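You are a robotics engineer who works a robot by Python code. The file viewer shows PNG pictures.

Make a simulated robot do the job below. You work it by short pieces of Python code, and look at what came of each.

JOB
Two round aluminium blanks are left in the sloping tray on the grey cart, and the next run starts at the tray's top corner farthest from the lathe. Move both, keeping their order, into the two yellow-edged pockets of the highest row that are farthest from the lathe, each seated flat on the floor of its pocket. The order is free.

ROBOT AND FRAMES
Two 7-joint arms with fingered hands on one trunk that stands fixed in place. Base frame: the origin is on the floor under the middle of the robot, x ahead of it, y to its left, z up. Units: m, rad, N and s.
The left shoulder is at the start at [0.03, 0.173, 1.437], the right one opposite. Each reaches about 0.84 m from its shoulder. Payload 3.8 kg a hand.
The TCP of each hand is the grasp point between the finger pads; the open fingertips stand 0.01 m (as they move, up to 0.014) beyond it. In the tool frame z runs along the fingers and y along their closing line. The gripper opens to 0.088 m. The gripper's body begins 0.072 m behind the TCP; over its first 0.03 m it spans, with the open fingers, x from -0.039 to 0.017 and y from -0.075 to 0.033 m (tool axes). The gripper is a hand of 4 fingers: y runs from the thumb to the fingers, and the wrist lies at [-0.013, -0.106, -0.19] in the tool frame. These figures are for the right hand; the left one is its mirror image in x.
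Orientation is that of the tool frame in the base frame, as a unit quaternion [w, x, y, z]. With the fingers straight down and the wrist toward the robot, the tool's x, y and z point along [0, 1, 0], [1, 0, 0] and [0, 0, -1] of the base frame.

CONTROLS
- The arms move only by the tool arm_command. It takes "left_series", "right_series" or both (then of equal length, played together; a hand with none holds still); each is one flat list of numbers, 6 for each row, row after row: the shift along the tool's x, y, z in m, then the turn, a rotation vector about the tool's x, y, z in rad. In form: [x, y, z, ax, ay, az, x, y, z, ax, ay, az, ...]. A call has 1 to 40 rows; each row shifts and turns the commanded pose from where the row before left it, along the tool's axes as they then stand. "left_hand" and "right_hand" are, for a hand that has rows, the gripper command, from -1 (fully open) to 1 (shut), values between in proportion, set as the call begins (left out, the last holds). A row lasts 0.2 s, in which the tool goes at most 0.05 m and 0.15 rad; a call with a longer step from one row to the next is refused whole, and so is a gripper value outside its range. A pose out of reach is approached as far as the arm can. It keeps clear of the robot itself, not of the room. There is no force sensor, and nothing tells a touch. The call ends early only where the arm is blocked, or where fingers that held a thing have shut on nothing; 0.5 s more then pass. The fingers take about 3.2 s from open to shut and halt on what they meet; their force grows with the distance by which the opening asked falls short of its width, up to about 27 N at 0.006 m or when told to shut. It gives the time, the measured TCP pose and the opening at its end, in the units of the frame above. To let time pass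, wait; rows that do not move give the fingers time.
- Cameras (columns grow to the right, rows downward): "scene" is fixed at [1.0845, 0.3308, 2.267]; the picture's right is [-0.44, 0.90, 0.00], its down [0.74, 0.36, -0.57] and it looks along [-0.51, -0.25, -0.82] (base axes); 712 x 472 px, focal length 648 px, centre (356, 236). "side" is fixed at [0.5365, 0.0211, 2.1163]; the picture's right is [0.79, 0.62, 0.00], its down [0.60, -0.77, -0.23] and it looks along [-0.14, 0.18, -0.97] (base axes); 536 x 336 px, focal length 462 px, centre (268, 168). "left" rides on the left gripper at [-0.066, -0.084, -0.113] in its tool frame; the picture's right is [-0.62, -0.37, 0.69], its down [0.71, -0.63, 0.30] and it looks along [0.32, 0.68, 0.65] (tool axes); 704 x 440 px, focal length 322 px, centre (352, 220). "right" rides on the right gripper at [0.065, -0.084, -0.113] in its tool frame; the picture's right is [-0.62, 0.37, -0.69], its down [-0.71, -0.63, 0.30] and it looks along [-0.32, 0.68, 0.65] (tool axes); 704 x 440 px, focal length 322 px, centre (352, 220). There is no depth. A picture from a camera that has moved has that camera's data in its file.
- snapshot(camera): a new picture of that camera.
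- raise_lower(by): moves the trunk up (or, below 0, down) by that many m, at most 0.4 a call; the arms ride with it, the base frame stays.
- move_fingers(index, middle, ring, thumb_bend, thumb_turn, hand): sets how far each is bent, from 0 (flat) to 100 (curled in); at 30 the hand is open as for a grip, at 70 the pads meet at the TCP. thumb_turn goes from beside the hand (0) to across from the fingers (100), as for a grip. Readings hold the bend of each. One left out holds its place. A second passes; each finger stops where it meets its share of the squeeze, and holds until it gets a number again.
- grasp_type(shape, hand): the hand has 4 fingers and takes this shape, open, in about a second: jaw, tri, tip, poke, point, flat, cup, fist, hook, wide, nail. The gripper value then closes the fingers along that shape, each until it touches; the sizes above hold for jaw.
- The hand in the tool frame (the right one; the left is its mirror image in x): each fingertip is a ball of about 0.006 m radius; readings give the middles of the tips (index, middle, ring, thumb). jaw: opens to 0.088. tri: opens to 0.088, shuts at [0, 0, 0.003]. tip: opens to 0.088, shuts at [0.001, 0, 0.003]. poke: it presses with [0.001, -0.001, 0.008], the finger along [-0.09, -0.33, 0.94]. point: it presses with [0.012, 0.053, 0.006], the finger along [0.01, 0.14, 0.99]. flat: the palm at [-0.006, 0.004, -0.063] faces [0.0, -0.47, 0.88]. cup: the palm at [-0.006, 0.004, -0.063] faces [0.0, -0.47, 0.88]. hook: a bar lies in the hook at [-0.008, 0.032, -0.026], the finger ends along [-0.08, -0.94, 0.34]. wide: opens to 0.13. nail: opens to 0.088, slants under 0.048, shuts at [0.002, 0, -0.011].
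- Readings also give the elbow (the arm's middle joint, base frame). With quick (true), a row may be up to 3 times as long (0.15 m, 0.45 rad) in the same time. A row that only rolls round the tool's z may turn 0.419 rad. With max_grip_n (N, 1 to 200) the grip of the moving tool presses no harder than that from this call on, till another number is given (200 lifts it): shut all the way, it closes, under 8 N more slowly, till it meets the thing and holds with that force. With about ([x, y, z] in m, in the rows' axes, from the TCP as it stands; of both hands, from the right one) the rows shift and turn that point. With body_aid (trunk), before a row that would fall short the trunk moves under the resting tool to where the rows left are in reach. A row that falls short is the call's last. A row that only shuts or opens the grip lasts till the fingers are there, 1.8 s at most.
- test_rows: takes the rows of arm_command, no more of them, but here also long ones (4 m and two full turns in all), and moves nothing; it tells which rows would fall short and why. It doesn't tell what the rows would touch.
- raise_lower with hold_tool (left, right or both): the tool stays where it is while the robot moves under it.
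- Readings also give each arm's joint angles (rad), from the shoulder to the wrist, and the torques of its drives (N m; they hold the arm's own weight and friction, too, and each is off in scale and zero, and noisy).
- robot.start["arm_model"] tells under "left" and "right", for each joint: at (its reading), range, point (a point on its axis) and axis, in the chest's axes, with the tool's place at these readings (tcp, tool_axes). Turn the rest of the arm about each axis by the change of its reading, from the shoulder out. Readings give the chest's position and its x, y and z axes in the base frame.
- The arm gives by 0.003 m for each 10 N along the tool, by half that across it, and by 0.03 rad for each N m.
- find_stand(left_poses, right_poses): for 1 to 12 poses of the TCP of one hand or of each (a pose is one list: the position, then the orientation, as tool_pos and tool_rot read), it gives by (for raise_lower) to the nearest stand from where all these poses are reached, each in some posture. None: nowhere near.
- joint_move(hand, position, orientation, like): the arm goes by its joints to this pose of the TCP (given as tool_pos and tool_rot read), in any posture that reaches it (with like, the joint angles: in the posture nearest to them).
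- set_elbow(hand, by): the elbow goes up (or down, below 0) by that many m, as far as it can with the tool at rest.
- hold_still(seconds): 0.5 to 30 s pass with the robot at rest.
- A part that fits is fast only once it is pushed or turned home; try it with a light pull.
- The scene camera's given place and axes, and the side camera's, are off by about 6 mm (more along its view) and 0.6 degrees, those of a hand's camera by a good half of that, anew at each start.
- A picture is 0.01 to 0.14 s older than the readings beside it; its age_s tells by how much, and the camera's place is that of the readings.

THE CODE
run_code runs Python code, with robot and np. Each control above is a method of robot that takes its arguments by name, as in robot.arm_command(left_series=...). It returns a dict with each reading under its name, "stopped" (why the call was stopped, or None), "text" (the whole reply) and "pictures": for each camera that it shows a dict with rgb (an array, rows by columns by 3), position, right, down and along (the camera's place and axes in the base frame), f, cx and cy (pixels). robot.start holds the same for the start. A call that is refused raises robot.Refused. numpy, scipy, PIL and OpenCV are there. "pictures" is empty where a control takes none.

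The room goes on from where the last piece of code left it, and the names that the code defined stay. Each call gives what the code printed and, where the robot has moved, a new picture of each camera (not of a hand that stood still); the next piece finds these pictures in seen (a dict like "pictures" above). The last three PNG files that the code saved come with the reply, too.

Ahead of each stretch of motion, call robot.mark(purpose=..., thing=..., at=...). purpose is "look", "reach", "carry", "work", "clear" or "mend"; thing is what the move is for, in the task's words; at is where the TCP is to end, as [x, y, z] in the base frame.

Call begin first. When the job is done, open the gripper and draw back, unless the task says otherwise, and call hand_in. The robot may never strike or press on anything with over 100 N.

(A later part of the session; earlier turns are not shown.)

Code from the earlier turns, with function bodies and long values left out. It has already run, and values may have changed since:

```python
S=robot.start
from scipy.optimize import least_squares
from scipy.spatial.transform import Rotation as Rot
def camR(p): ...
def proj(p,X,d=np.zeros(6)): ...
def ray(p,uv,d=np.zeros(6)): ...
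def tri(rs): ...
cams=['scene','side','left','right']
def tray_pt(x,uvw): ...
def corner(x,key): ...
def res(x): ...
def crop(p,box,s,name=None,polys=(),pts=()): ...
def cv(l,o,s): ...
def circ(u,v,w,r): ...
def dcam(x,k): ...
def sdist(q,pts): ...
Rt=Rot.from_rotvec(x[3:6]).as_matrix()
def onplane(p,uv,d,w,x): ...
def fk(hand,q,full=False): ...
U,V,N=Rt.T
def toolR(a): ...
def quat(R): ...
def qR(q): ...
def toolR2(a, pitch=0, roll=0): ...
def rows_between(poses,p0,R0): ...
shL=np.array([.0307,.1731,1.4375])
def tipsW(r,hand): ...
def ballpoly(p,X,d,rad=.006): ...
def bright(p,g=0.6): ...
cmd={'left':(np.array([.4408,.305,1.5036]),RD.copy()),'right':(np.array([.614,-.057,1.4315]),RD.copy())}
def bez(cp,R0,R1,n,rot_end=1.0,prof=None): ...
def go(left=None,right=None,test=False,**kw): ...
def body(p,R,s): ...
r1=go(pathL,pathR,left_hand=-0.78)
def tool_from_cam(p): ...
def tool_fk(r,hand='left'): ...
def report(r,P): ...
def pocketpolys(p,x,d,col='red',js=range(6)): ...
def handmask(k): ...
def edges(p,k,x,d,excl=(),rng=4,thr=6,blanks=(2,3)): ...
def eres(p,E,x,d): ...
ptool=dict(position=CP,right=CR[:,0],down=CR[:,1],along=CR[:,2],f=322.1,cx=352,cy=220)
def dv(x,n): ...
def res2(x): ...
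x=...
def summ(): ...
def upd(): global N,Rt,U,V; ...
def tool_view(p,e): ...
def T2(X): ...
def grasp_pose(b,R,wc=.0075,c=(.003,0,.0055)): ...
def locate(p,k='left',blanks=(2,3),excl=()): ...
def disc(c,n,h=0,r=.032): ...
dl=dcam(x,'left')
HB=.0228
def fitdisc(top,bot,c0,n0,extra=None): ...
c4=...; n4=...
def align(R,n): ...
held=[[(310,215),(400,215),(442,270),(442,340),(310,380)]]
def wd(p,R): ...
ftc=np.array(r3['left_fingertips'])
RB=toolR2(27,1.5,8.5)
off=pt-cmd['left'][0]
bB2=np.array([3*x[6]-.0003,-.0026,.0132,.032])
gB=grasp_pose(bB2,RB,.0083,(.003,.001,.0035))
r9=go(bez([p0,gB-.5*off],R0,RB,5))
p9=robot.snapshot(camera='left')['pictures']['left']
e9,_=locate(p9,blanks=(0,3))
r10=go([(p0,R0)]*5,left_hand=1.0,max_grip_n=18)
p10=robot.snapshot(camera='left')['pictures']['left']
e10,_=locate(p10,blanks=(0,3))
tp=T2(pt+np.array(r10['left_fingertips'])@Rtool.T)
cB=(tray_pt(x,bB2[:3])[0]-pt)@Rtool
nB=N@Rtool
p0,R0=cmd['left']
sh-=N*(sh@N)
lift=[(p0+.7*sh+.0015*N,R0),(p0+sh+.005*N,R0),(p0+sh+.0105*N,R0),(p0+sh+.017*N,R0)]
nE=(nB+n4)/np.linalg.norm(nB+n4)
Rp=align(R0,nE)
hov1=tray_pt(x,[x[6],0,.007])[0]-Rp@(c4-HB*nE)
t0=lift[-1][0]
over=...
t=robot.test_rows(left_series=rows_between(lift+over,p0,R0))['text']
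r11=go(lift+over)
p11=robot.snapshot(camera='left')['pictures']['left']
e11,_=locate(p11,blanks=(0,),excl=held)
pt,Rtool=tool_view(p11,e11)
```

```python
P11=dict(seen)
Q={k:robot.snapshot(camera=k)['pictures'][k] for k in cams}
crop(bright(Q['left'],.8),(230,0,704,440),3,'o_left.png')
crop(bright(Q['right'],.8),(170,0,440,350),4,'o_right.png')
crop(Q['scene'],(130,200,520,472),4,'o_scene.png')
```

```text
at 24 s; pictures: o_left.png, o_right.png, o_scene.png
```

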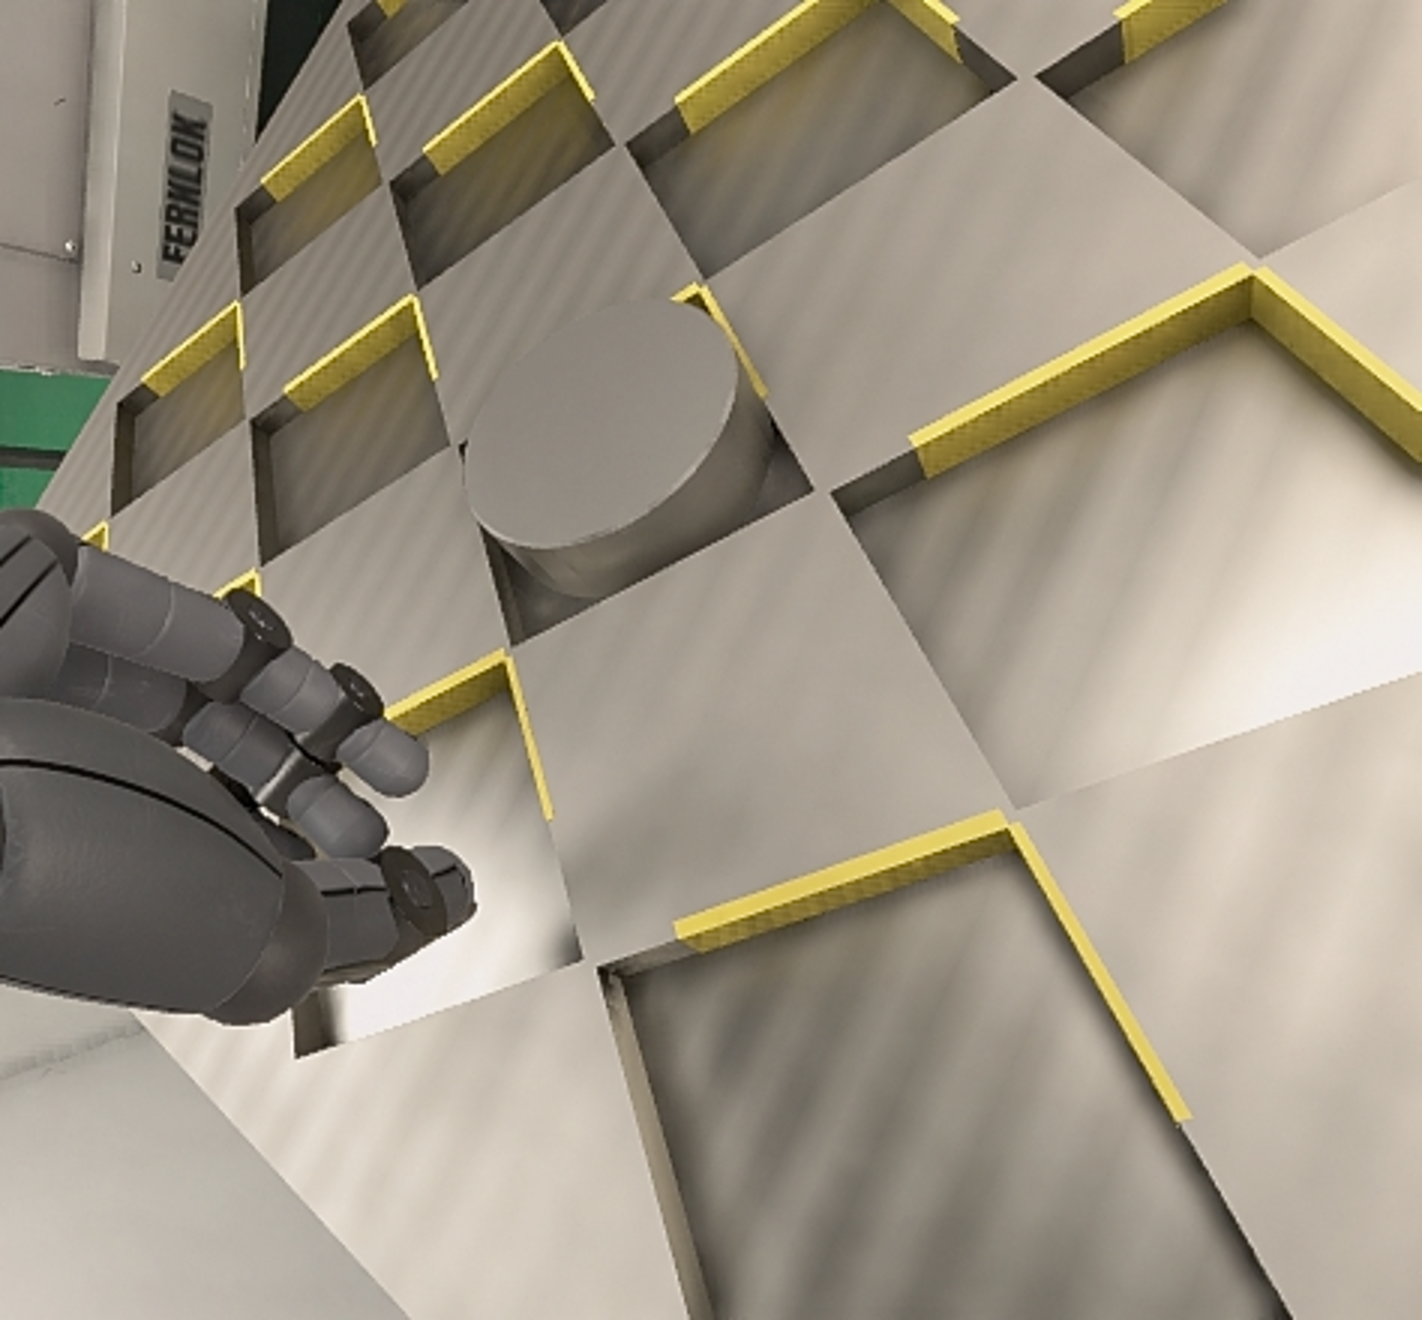

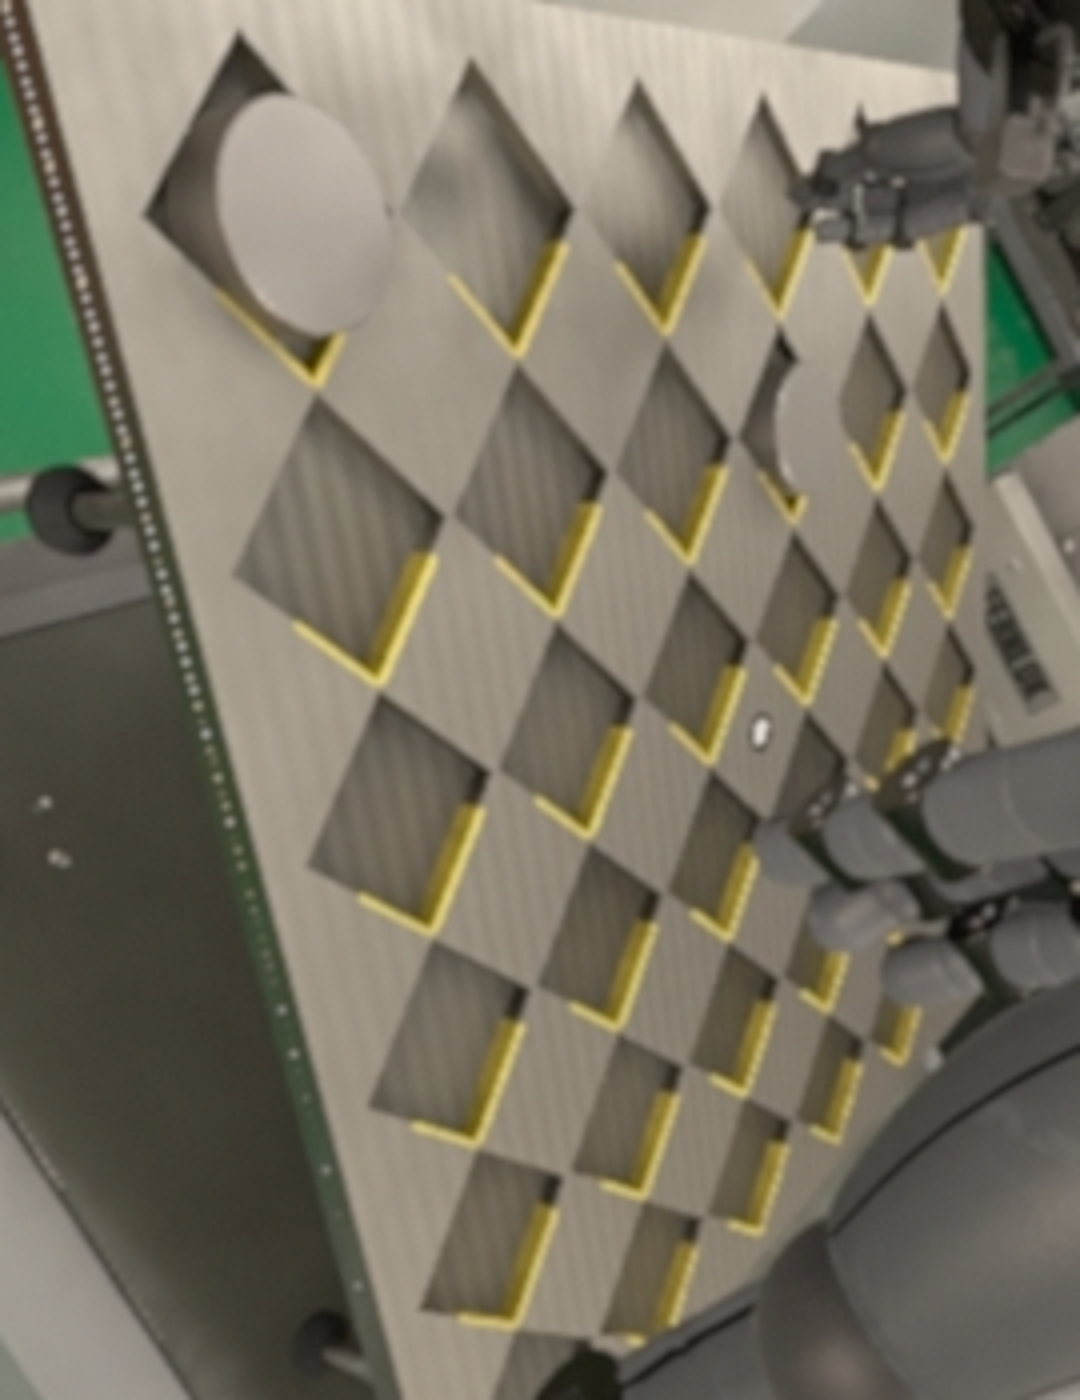

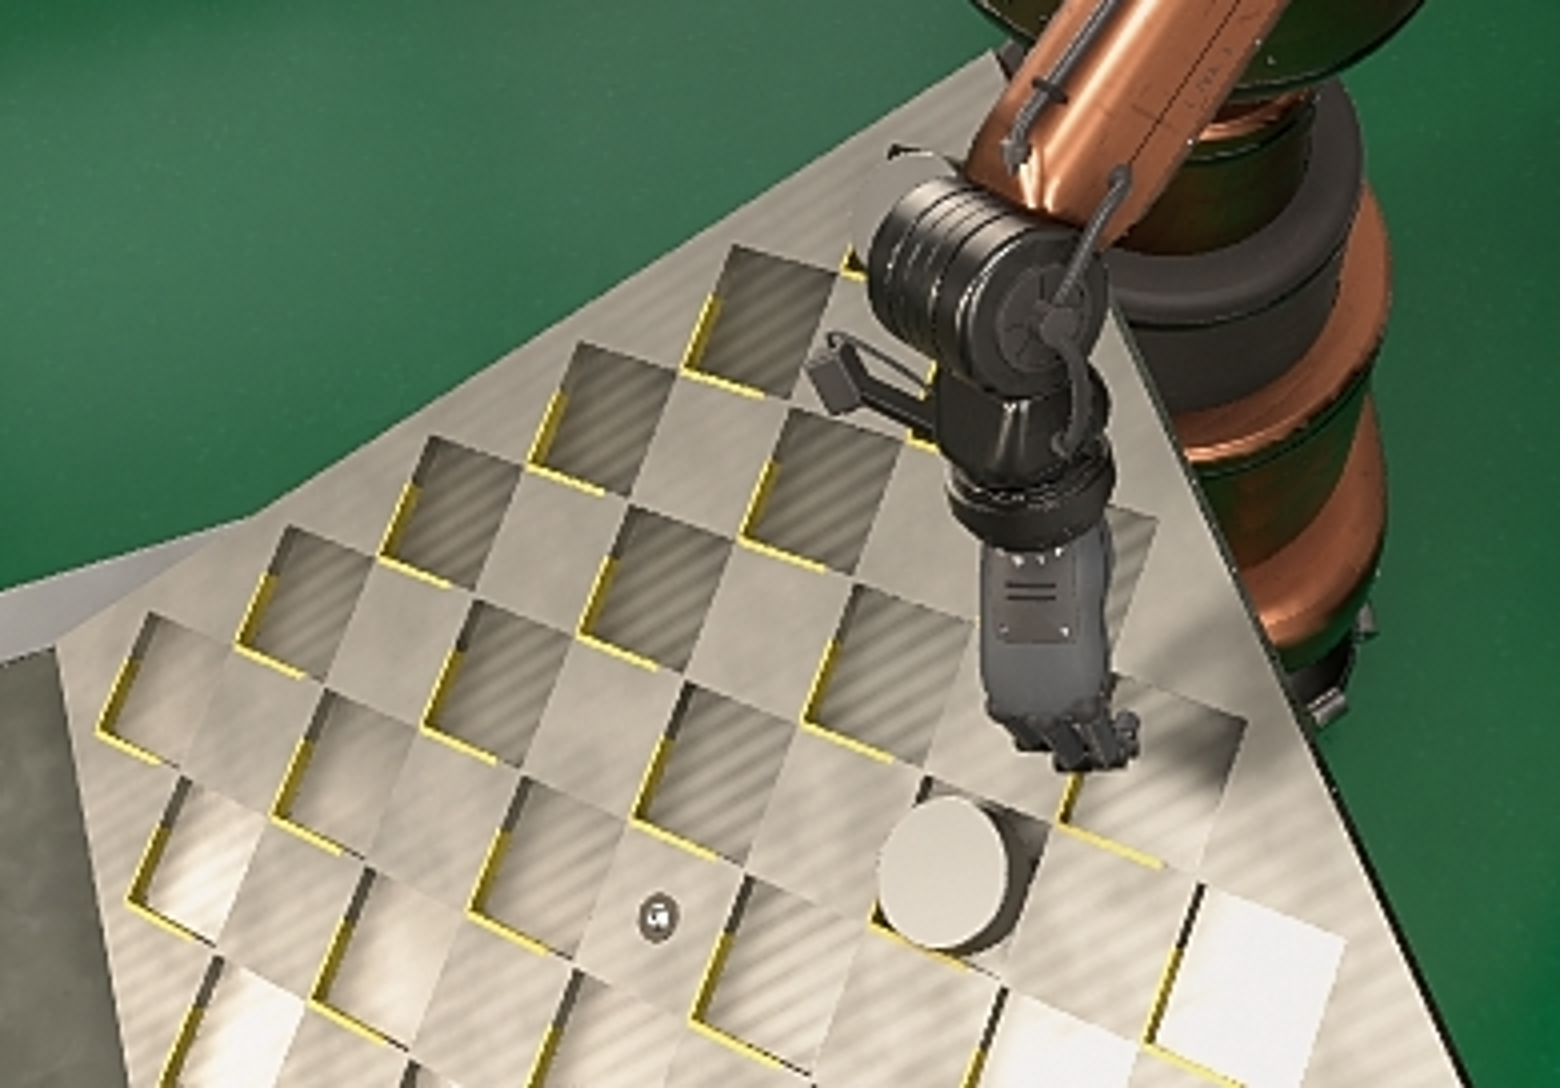

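```python
exB=[[(375,90),(500,90),(505,200),(375,205)]]
eq,_=locate(Q['left'],blanks=(0,),excl=exB+held); pt,Rtool=tool_view(Q['left'],eq)
cmd['left']=(pt.copy(),Rtool.copy()); print(pt,quat(Rtool),T2(pt))
print(robot.test_rows(left_series=[0.]*6)['text']); print(np.round(pt+np.array(r11['left_fingertips'])@Rtool.T,4))
rimC=cv([(465,470),(475,515),(505,542),(550,547),(610,530),(670,490),(720,430),(739,375),(728,330),(690,302)],(230,0),3)
g=least_squares(lambda b:sdist(proj(Q['left'],tray_pt(x,circ(*b,.032)),dl+eq),rimC),[3*x[6],-x[7],.013],x_scale=.001); print(np.round(g.x-[3*x[6],-x[7],0],4),np.std(g.fun))
bC=np.array([3*x[6]-.0002,-x[7]-.0026,.0132,.032])
crop(bright(Q['left'],.7),(365,80,515,225),8,'o_left.png',[(proj(Q['left'],tray_pt(x,circ(bC[0],bC[1],w,.032)),dl+eq),'cyan') for w in (.0132,-.0096)])
FT=np.array([[-.005,.0385,.0052],[.009,.038,.0038],[.0227,.0358,.0002],[0,-.033,.003]])
from scipy.optimize import brentq
def design(a,ro,wr=.006,wt=.0063):
    f=lambda pi:((FT[3]-FT[2])@toolR2(a,pi,ro).T)@N-(wt-wr)
    pi=brentq(f,-20,30); R=toolR2(a,pi,ro); q=(FT@R.T)@Rt
    m=(q[1]+q[2])/2; dirn=(m-q[3])[:2]; L=np.linalg.norm(dirn); dirn/=L
    c=m[:2]-dirn*.0365
    tcp=np.r_[bC[:2]-c,wr-q[2,2]]; p=tray_pt(x,tcp)[0]
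    return p,R,pi,q+tcp-[3*x[6],-x[7],0]
for a in (5,12,19,26):
    for ro in (24,27,30,33):
        p,R,pi,q=design(a,ro); w=p+R@[.0125,-.106,-.1898]
        print(a,ro,round(pi,1),round(wd(p,R),4),round(np.linalg.norm((w-shL)[:2]),4),round(w[2],3),np.round(q*1000,1).tolist())
```

```text
edges 98 med 0.08 e [-1.4  0.5 -1.7  0.3  1.5 -0.7]
[0.67127273 0.1969141  1.24502455] [np.float64(-0.18436163429320643), np.float64(0.5738648044020757), np.float64(0.7979053384693582), np.float64(0.006086453105429193)] [[ 0.26154487 -0.0025136   0.0425298 ]]
every row is in reach
left fingertips at the last pose, as now bent (base frame): [[0.684, 0.197, 1.237], [0.678, 0.209, 1.243], [0.679, 0.223, 1.249], [0.665, 0.195, 1.243]]
[[0.6996 0.2029 1.2335]
 [0.687  0.2137 1.2402]
 [0.6902 0.2276 1.2464]
 [0.6619 0.1933 1.2457]]
[ 0.0001 -0.0033  0.0134] 0.5547165805944473
5 24 5.3 0.6405 0.635 1.354 [[35.3, -18.5, 12.9], [36.4, -5.2, 8.5], [35.7, 8.9, 6.0], [-35.1, -6.9, 6.3]]
5 27 6.2 0.6312 0.6254 1.353 [[35.2, -18.3, 14.4], [36.4, -5.3, 9.2], [35.7, 8.7, 6.0], [-35.1, -6.7, 6.3]]
5 30 7.1 0.6221 0.6161 1.351 [[35.0, -18.1, 15.8], [36.3, -5.4, 10.0], [35.8, 8.4, 6.0], [-35.1, -6.6, 6.3]]
5 33 8.0 0.6135 0.607 1.349 [[34.8, -17.9, 17.2], [36.3, -5.5, 10.7], [35.9, 8.1, 6.0], [-35.2, -6.4, 6.3]]
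12 24 5.3 0.6381 0.6334 1.36 [[33.1, -22.7, 12.9], [35.8, -9.7, 8.5], [36.8, 4.4, 6.0], [-35.4, -2.6, 6.3]]
12 27 6.2 0.6295 0.6246 1.359 [[33.0, -22.5, 14.4], [35.8, -9.7, 9.2], [36.8, 4.2, 6.0], [-35.4, -2.4, 6.3]]
12 30 7.1 0.6213 0.6161 1.358 [[32.8, -22.3, 15.8], [35.7, -9.8, 10.0], [36.9, 3.9, 6.0], [-35.4, -2.3, 6.3]]
12 33 8.0 0.6135 0.608 1.355 [[32.7, -22.0, 17.2], [35.7, -9.9, 10.7], [36.9, 3.6, 6.0], [-35.3, -2.1, 6.3]]
19 24 5.3 0.6384 0.6343 1.366 [[30.4, -26.6, 12.9], [34.7, -14.0, 8.5], [37.4, -0.1, 6.0], [-35.1, 1.7, 6.3]]
19 27 6.2 0.6307 0.6265 1.365 [[30.3, -26.4, 14.4], [34.6, -14.1, 9.2], [37.4, -0.4, 6.0], [-35.1, 1.8, 6.3]]
19 30 7.1 0.6234 0.619 1.363 [[30.2, -26.2, 15.8], [34.6, -14.1, 10.0], [37.4, -0.7, 6.0], [-35.1, 2.0, 6.3]]
19 33 8.0 0.6166 0.6118 1.361 [[30.0, -25.9, 17.2], [34.5, -14.2, 10.7], [37.4, -1.0, 6.0], [-35.0, 2.2, 6.3]]
26 24 5.3 0.6412 0.6377 1.371 [[27.3, -30.2, 12.9], [33.0, -18.2, 8.5], [37.4, -4.7, 6.0], [-34.3, 5.9, 6.3]]
26 27 6.2 0.6347 0.631 1.37 [[27.2, -30.0, 14.4], [33.0, -18.2, 9.2], [37.4, -5.0, 6.0], [-34.3, 6.1, 6.3]]
26 30 7.1 0.6285 0.6246 1.368 [[27.1, -29.7, 15.8], [32.9, -18.3, 10.0], [37.4, -5.3, 6.0], [-34.2, 6.2, 6.3]]
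26 33 8.0 0.6227 0.6185 1.366 [[27.0, -29.4, 17.2], [32.8, -18.3, 10.7], [37.3, -5.6, 6.0], [-34.2, 6.4, 6.3]]
at 24 s; pictures: scene, left, side, o_left.png
```

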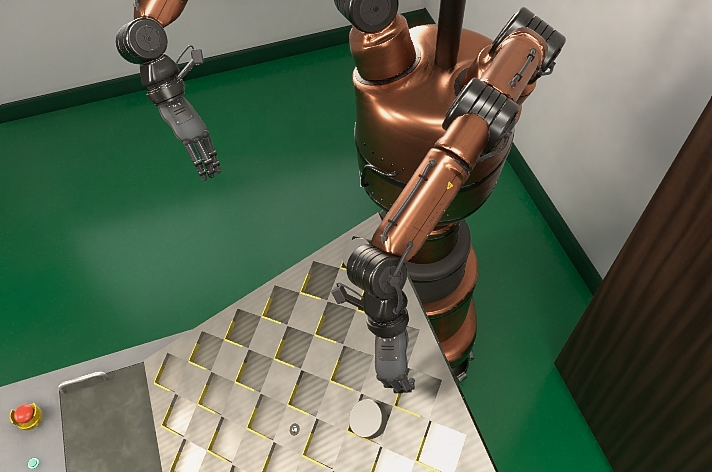

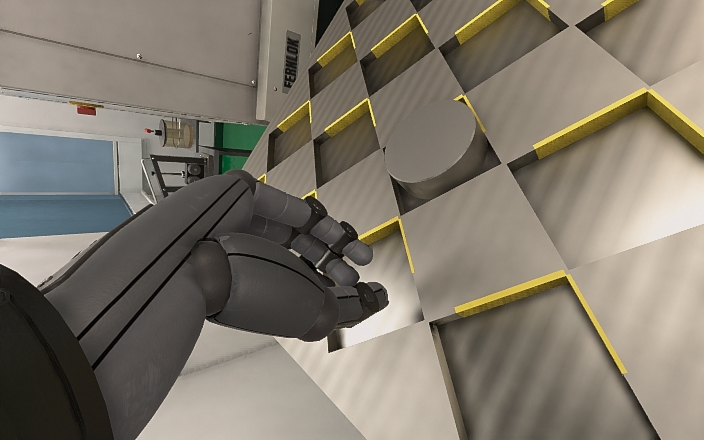

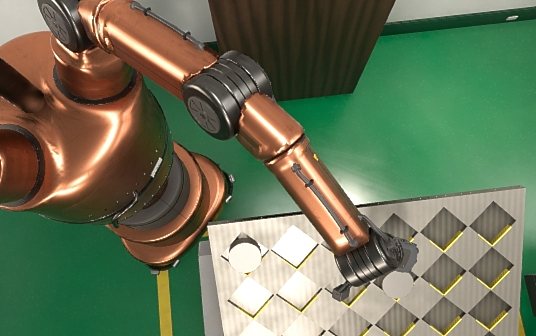

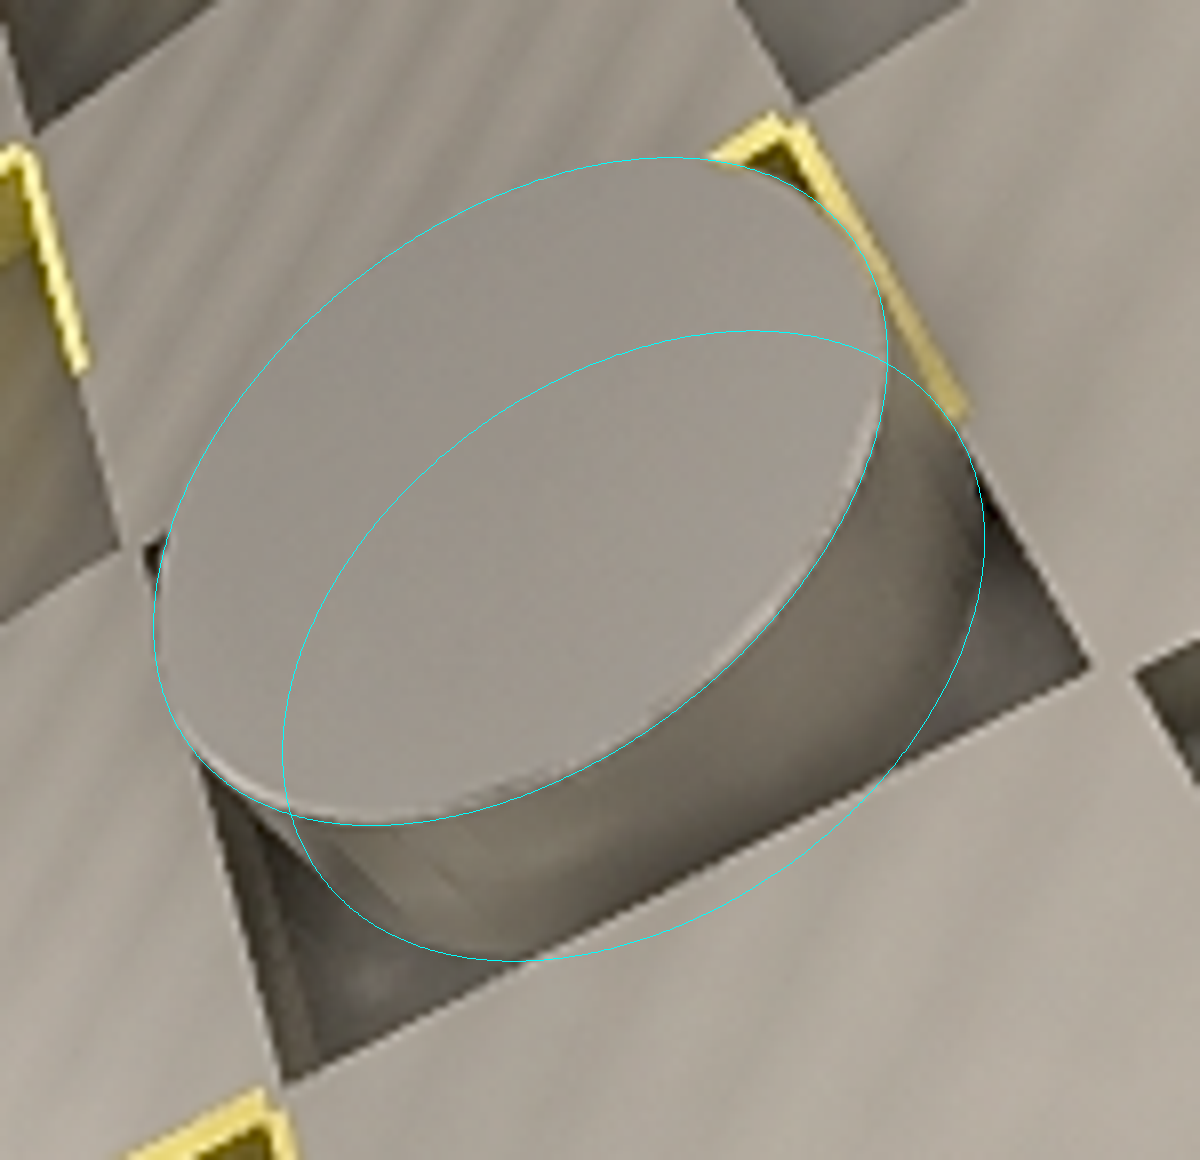

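```python
bC=np.array([3*x[6]-.0001,-x[7]-.0028,.0132,.032])
gC,RC,piC,q=design(15,31.5,.0045,.005); print(gC,piC,np.round(q*1000,1),np.round(RC,3))
Z=np.array([0,0,1.])
print('wrist dist after lowering',wd(gC+.07*Z,RC),wd(gC+.07*Z+.012*N+.002*V,RC))
pre=gC+.098*Z
p0,R0=cmd['left']
path=bez([p0,p0+.02*N,pre+.01*Z-.02*np.array([1,0,0]),pre],R0,RC,14,.9)
print([float(round(wd(*a),3)) for a in path]); print([float(round(T2(p+np.array(S['left_fingertips'])@R.T)[:,2].min(),3)) for p,R in path])
print('after lowering',np.round(T2(pre-.07*Z+np.array(r1['left_fingertips'])@RC.T)-[3*x[6],-x[7],0],4))
go(path,test=True)
```

```text
[0.74564795 0.16495147 1.16808659] 7.4274619287928765 [[ 31.8 -24.1  15. ]
 [ 35.4 -11.9   8.8]
 [ 37.3   1.6   4.5]
 [-35.2  -0.5   5. ]] [[-0.475  0.88   0.019]
 [ 0.878  0.475 -0.06 ]
 [-0.062 -0.012 -0.998]]
wrist dist after lowering 0.6133288504513204 0.6163191335546747
[0.596, 0.595, 0.595, 0.595, 0.595, 0.597, 0.598, 0.6, 0.602, 0.603, 0.605, 0.609, 0.613, 0.614]
[0.041, 0.044, 0.049, 0.054, 0.061, 0.067, 0.073, 0.079, 0.083, 0.087, 0.089, 0.09, 0.09, 0.09]
after lowering [[ 0.0352 -0.0106  0.0406]
 [ 0.0418 -0.0002  0.0343]
 [ 0.0459  0.0133  0.0307]
 [-0.047   0.0154  0.0281]]
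left_series 14 0.009888135365032281 0.056190580245238486
every row is in reach
left fingertips at the last pose, as now bent (base frame): [[0.76, 0.166, 1.262], [0.751, 0.177, 1.262], [0.749, 0.192, 1.264], [0.74, 0.161, 1.263]]
at 24 s; pictures: scene, side
```

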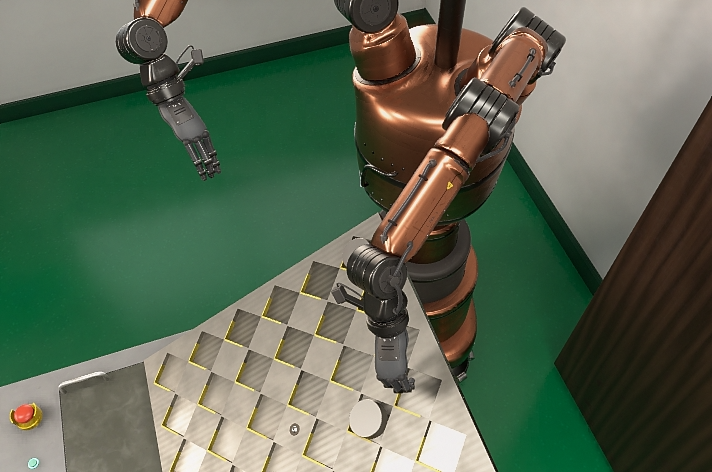

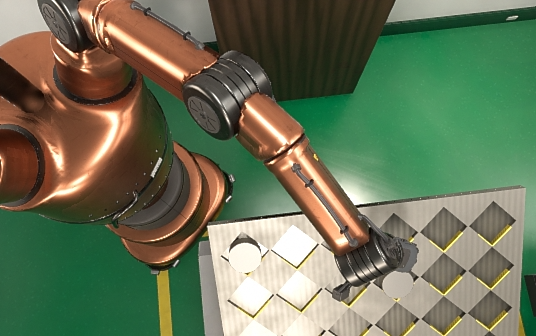

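```python
robot.mark(purpose="mend",thing="the aluminium blank that slipped into the second row",at=[float(v) for v in gC])
r12=go(path,left_hand=-0.78,max_grip_n=8)
assert r12['stopped'] is None
r13=robot.raise_lower(by=-0.07); print(r13['text'])
for h in cmd: cmd[h]=(cmd[h][0]-.07*Z,cmd[h][1])
p13=robot.snapshot(camera='left')['pictures']['left']
held2=[[(300,190),(420,190),(470,270),(470,360),(300,390)]]
e13,_=locate(p13,blanks=(0,),excl=held2); pt,Rtool=tool_view(p13,e13); print('true-cmd (tray)',np.round((pt-cmd['left'][0])@Rt*1000,1),np.degrees(Rot.from_matrix(RC.T@Rtool).as_rotvec()))
OC=np.array([3*x[6],-x[7],0])
print(np.round((T2(pt+np.array(r13['left_fingertips'])@Rtool.T)-OC)*1000,1))
crop(bright(p13,.7),(230,0,704,440),3,'o_left.png',[(proj(p13,tray_pt(x,circ(bC[0],bC[1],w,.032)),dl+e13),'cyan') for w in (.0132,-.0096)]+pocketpolys(p13,x,dl+e13))
```

```text
t: 28.0
left_tool_pos: [0.7465, 0.1641, 1.2665]
left_tool_rot: [0.021, 0.514, 0.857, -0.019]
left_opening: 0.0771
left_shape: jaw
left_bend: [34.0, 35.0, 35.0, 35.0, 98.0]
left_fingertips: [[-0.0047, 0.0449, 0.0037], [0.0095, 0.0445, 0.0033], [0.0229, 0.0455, -0.0002], [0.0005, -0.0458, 0.0022]]
left_joint angles: [-0.075, 1.286, -0.028, 0.569, -0.785, 0.819, 0.892]
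left_joint torques: [-7.44, -16.18, 0.64, -3.86, -0.11, -0.32, 0.01]
left_elbow: [0.3497, 0.169, 1.4995]
right_tool_pos: [0.5, -0.2802, 1.3811]
right_tool_rot: [0.002, 0.244, 0.97, 0.0]
right_opening: 0.0875
right_shape: jaw
right_bend: [30.0, 30.0, 30.0, 30.0, 97.0]
right_fingertips: [[0.0052, 0.0484, 0.0018], [-0.0082, 0.0501, 0.0024], [-0.0228, 0.0497, -0.0002], [-0.0005, -0.0501, 0.0011]]
right_joint angles: [0.707, 0.475, 0.532, 1.538, 0.072, 0.956, -1.421]
right_joint torques: [-4.19, -12.86, 4.54, -3.35, 0.6, -0.06, 0.01]
right_elbow: [0.1762, -0.3613, 1.6611]
left joints allow a turn about the tool's z of: [0.873, -0.175]
trunk travel left (down, up): [-0.444, 0.146]
chest position: [0.0012, -0.0005, 1.4374]
chest axes: [[1.0, 0.0, -0.0003], [0.0, 1.0, 0.0001], [0.0003, -0.0001, 1.0]]
stopped None cmd [0.7456 0.165  1.2661] [ 0.023  0.512  0.859 -0.021]
t: 29.4
left_tool_pos: [0.746, 0.1652, 1.1975]
left_tool_rot: [0.023, 0.514, 0.858, -0.02]
left_opening: 0.0771
left_shape: jaw
left_bend: [34.0, 35.0, 35.0, 35.0, 98.0]
left_fingertips: [[-0.0047, 0.0449, 0.0037], [0.0095, 0.0445, 0.0033], [0.0229, 0.0455, -0.0002], [0.0005, -0.0458, 0.0022]]
left_joint angles: [-0.072, 1.286, -0.014, 0.571, -0.801, 0.822, 0.897]
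left_joint torques: [-7.68, -15.15, 0.35, -3.45, -0.23, -0.5, 0.08]
left_elbow: [0.3488, 0.1725, 1.4274]
right_tool_pos: [0.5007, -0.2785, 1.3109]
right_tool_rot: [0.002, 0.244, 0.97, 0.0]
right_opening: 0.0875
right_shape: jaw
right_bend: [30.0, 30.0, 30.0, 30.0, 97.0]
right_fingertips: [[0.0052, 0.0484, 0.0018], [-0.0082, 0.0501, 0.0024], [-0.0228, 0.0497, -0.0002], [-0.0005, -0.0501, 0.0011]]
right_joint angles: [0.71, 0.475, 0.538, 1.538, 0.066, 0.956, -1.417]
right_joint torques: [-4.01, -12.52, 4.45, -3.23, 0.54, -0.14, 0.01]
right_elbow: [0.177, -0.3617, 1.591]
trunk travel left (down, up): [-0.374, 0.216]
chest position: [-0.0006, -0.0006, 1.3665]
chest axes: [[1.0, 0.0, -0.0001], [0.0, 1.0, 0.0001], [0.0001, -0.0001, 1.0]]
edges 147 med 0.1 e [-1.8 -1.3 -0.5  0.5  0.3 -1. ]
true-cmd (tray) [0.3 1.6 3.1] [-0.0656124   0.15980914  0.25805717]
[[ 38.3  -9.6  44.6]
 [ 42.1   2.1  37.5]
 [ 47.   14.5  33.7]
 [-46.9  18.9  31.1]]
at 29 s; pictures: scene, right, left, side, o_left.png
```

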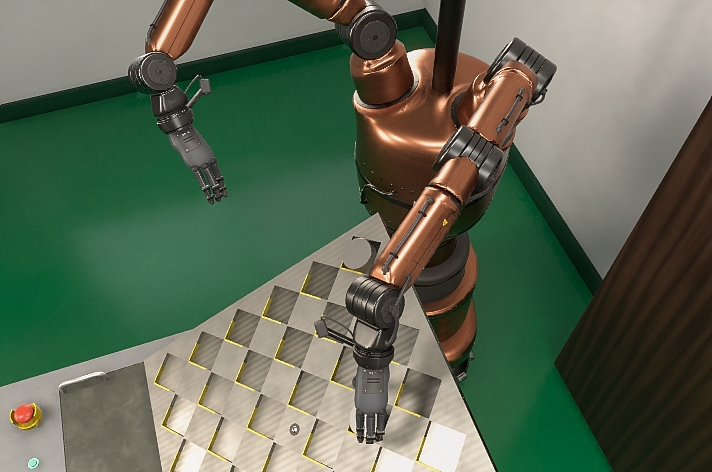

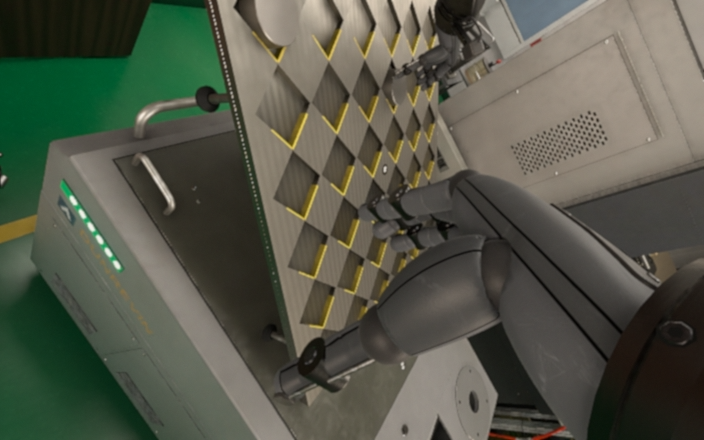

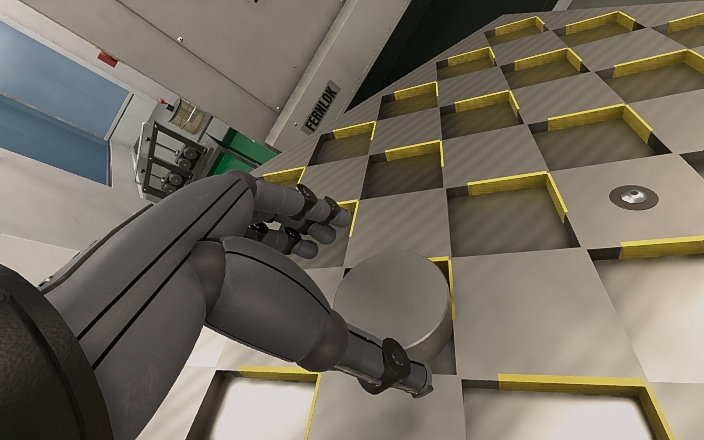

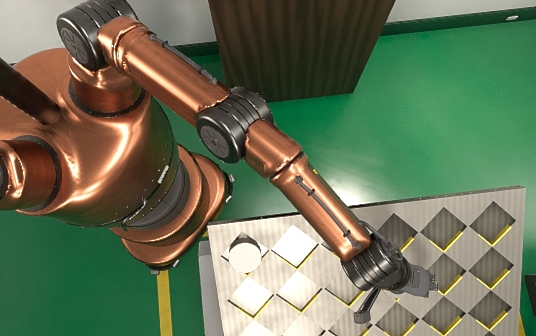

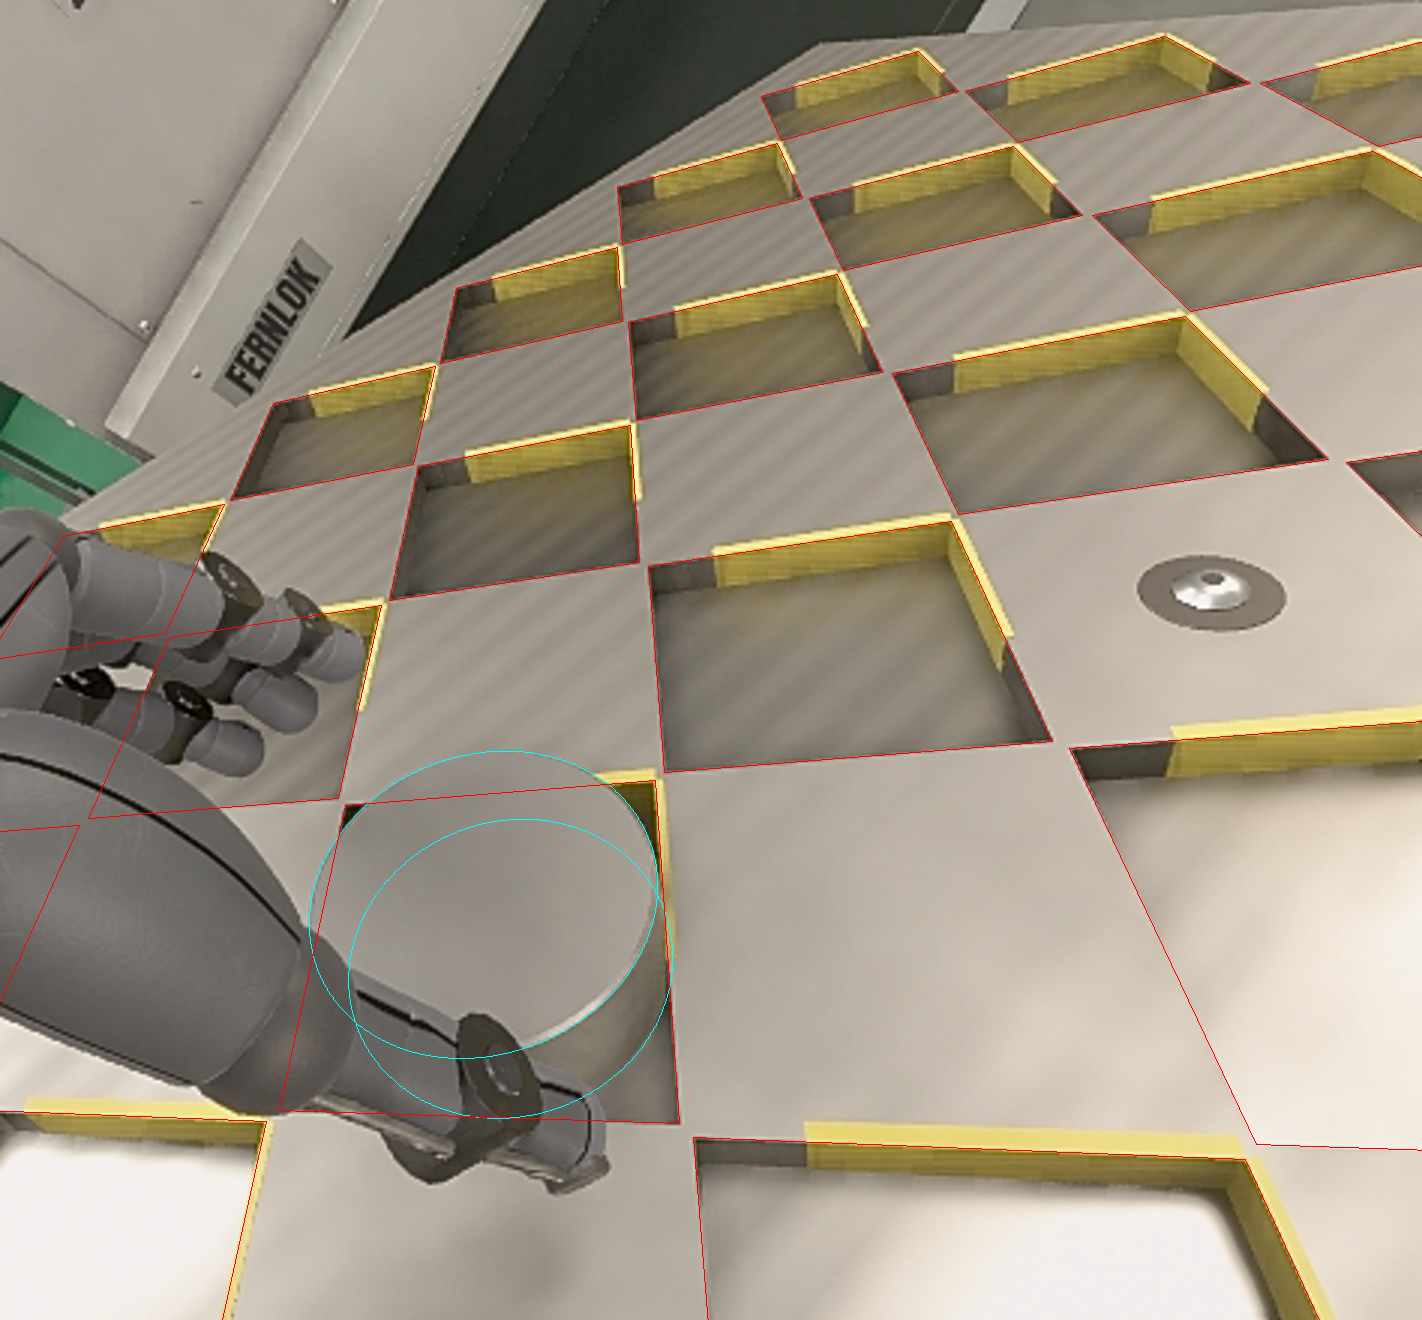

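```python
cmd['left']=(pt-.001*Z,RC)
p0,R0=cmd['left']; g1=gC+.0045*N
robot.mark(purpose="mend",thing="the aluminium blank that slipped into the second row",at=[float(v) for v in gC])
r14=go(bez([p0,g1],R0,RC,6))
def look(r,name='o_left.png',b=bC,O=OC,box=(280,175,490,405),s=6,blanks=(0,)):
    global pt,Rtool
    p=robot.snapshot(camera='left')['pictures']['left']
    e,_=locate(p,blanks=blanks,excl=held2); pt,Rtool=tool_view(p,e)
    print('true-cmd (tray)',np.round((pt-cmd['left'][0])@Rt*1000,1),np.round(np.degrees(Rot.from_matrix(cmd['left'][1].T@Rtool).as_rotvec()),2))
    tp=T2(pt+np.array(r['left_fingertips'])@Rtool.T); print(np.round((tp-O)*1000,1),'gaps',np.round(np.linalg.norm(tp[:,:2]-b[:2],axis=1)*1000-38,1))
    crop(bright(p,.7),box,s,name,[(proj(p,tray_pt(x,circ(b[0],b[1],w,.032)),dl+e),'cyan') for w in (b[2],b[2]-HB)]+[(ballpoly(ptool,np.array(X),dl),'lime') for X in r['left_fingertips']])
    return p,e
p14,e14=look(r14)
```

```text
t: 31.1
left_tool_pos: [0.7486, 0.1636, 1.1714]
left_tool_rot: [0.022, 0.514, 0.857, -0.019]
left_opening: 0.0771
left_shape: jaw
left_bend: [34.0, 35.0, 35.0, 35.0, 98.0]
left_fingertips: [[-0.0047, 0.0449, 0.0037], [0.0095, 0.0445, 0.0033], [0.0229, 0.0455, -0.0002], [0.0005, -0.0458, 0.0022]]
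left_joint angles: [-0.059, 1.34, -0.026, 0.545, -0.803, 0.791, 0.909]
left_joint torques: [-7.64, -15.43, 0.41, -3.55, -0.11, -0.29, 0.01]
left_elbow: [0.3498, 0.1699, 1.4109]
right_tool_pos: [0.4998, -0.2785, 1.3105]
right_tool_rot: [0.002, 0.244, 0.97, 0.0]
right_opening: 0.0875
right_shape: jaw
right_bend: [30.0, 30.0, 30.0, 30.0, 97.0]
right_fingertips: [[0.0052, 0.0484, 0.0018], [-0.0082, 0.0501, 0.0024], [-0.0228, 0.0497, -0.0002], [-0.0005, -0.0501, 0.0011]]
right_joint angles: [0.71, 0.476, 0.538, 1.538, 0.068, 0.956, -1.417]
right_joint torques: [-4.16, -12.98, 4.59, -3.2, 0.62, -0.1, 0.04]
right_elbow: [0.177, -0.3617, 1.591]
left joints allow a turn about the tool's z of: [0.873, -0.175]
trunk travel left (down, up): [-0.374, 0.216]
chest position: [-0.0002, -0.0006, 1.3664]
chest axes: [[1.0, 0.0, -0.0003], [0.0, 1.0, 0.0001], [0.0003, -0.0001, 1.0]]
stopped None cmd [0.7472 0.1634 1.172 ] [ 0.023  0.512  0.859 -0.021]
edges 153 med 0.09 e [-0.3  0.2 -1.2  0.4  2.   0.2]
true-cmd (tray) [ 0.1  0.4 -0.7] [-0.03  0.18  0.27]
[[ 38.1 -24.4  20.8]
 [ 41.9 -12.6  13.8]
 [ 46.8  -0.2  10. ]
 [-47.1   4.2   7.4]] gaps [5.9 5.1 9.  9.5]
at 31 s; pictures: scene, left, side, o_left.png
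```

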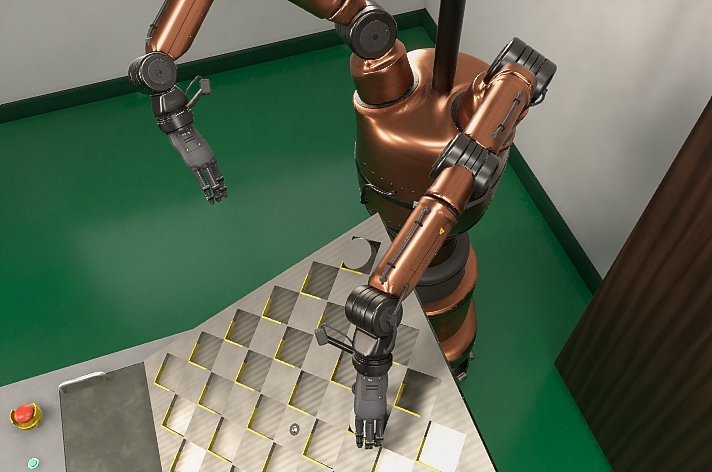

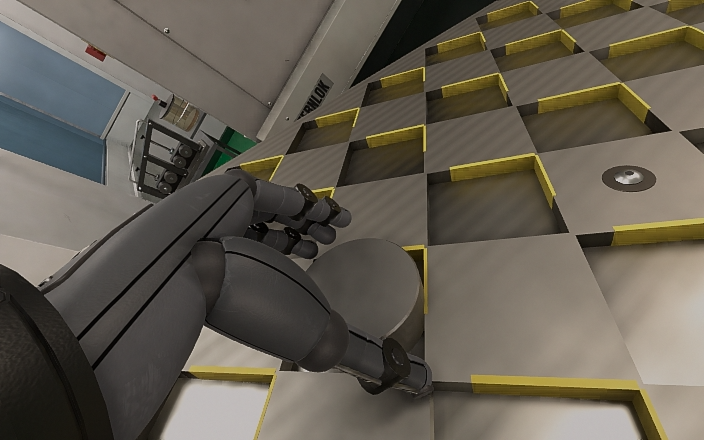

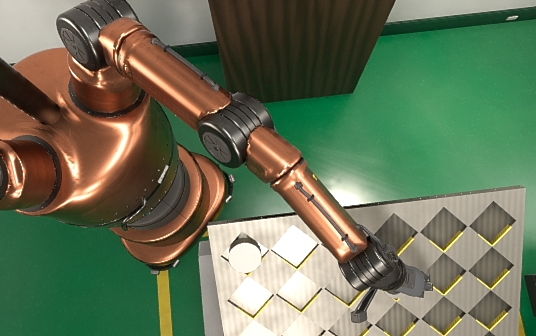

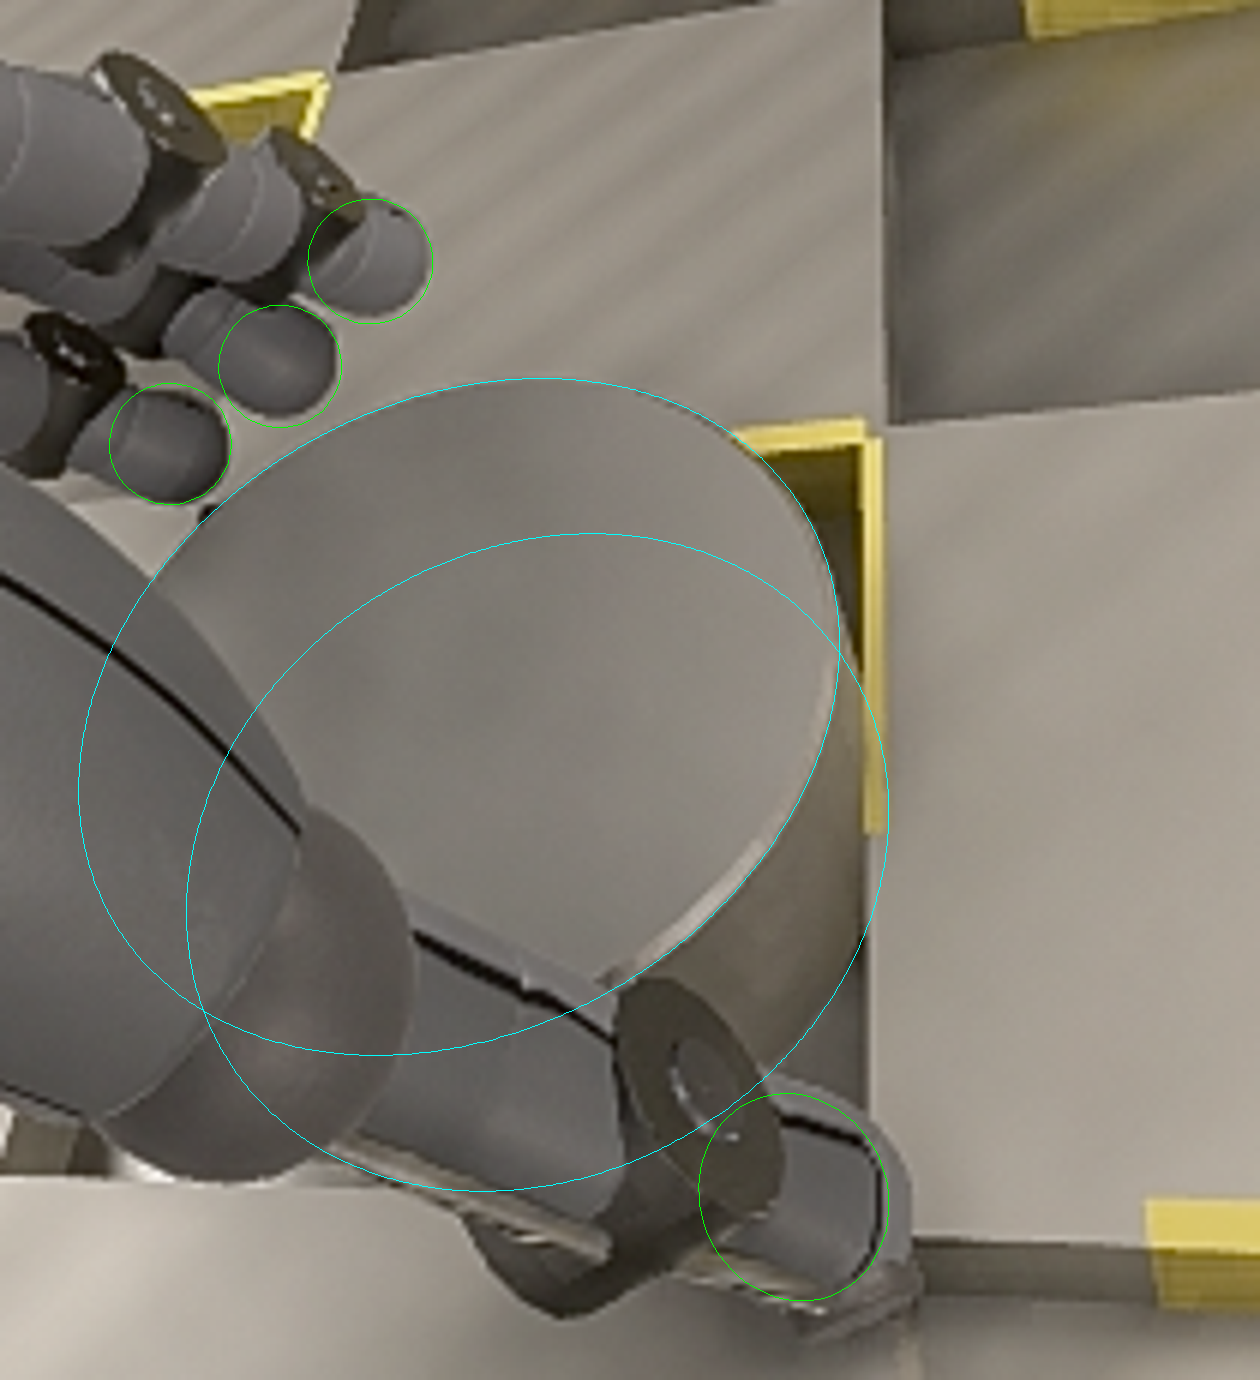

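```python
def brief(r): print({k:r[k] for k in ('t','left_opening','left_bend','left_fingertips','left_joint torques','stopped')})
r15=robot.move_fingers(middle=38,ring=41,thumb_bend=41,hand='left'); brief(r15)
p15,e15=look(r15)
```

```text
{'t': 31.9, 'left_opening': 0.0693, 'left_bend': [34.0, 38.0, 40.0, 41.0, 98.0], 'left_fingertips': [[-0.0047, 0.0449, 0.0037], [0.009, 0.0408, 0.0029], [0.0232, 0.0407, -0.0007], [-0.0021, -0.039, 0.0022]], 'left_joint torques': [-8.2, -15.81, 0.34, -3.48, -0.18, -0.38, 0.04], 'stopped': None}
edges 151 med 0.1 e [-0.5 -0.3 -1.2  0.6  1.6  0.5]
true-cmd (tray) [ 0.5  0.3 -0.5] [-0.01  0.2   0.28]
[[ 38.4 -24.6  21. ]
 [ 38.5 -12.   14.1]
 [ 42.7   1.4   9.9]
 [-41.    0.2   9.9]] gaps [6.3 1.7 5.  3. ]
at 32 s; pictures: scene, left, side, o_left.png
```

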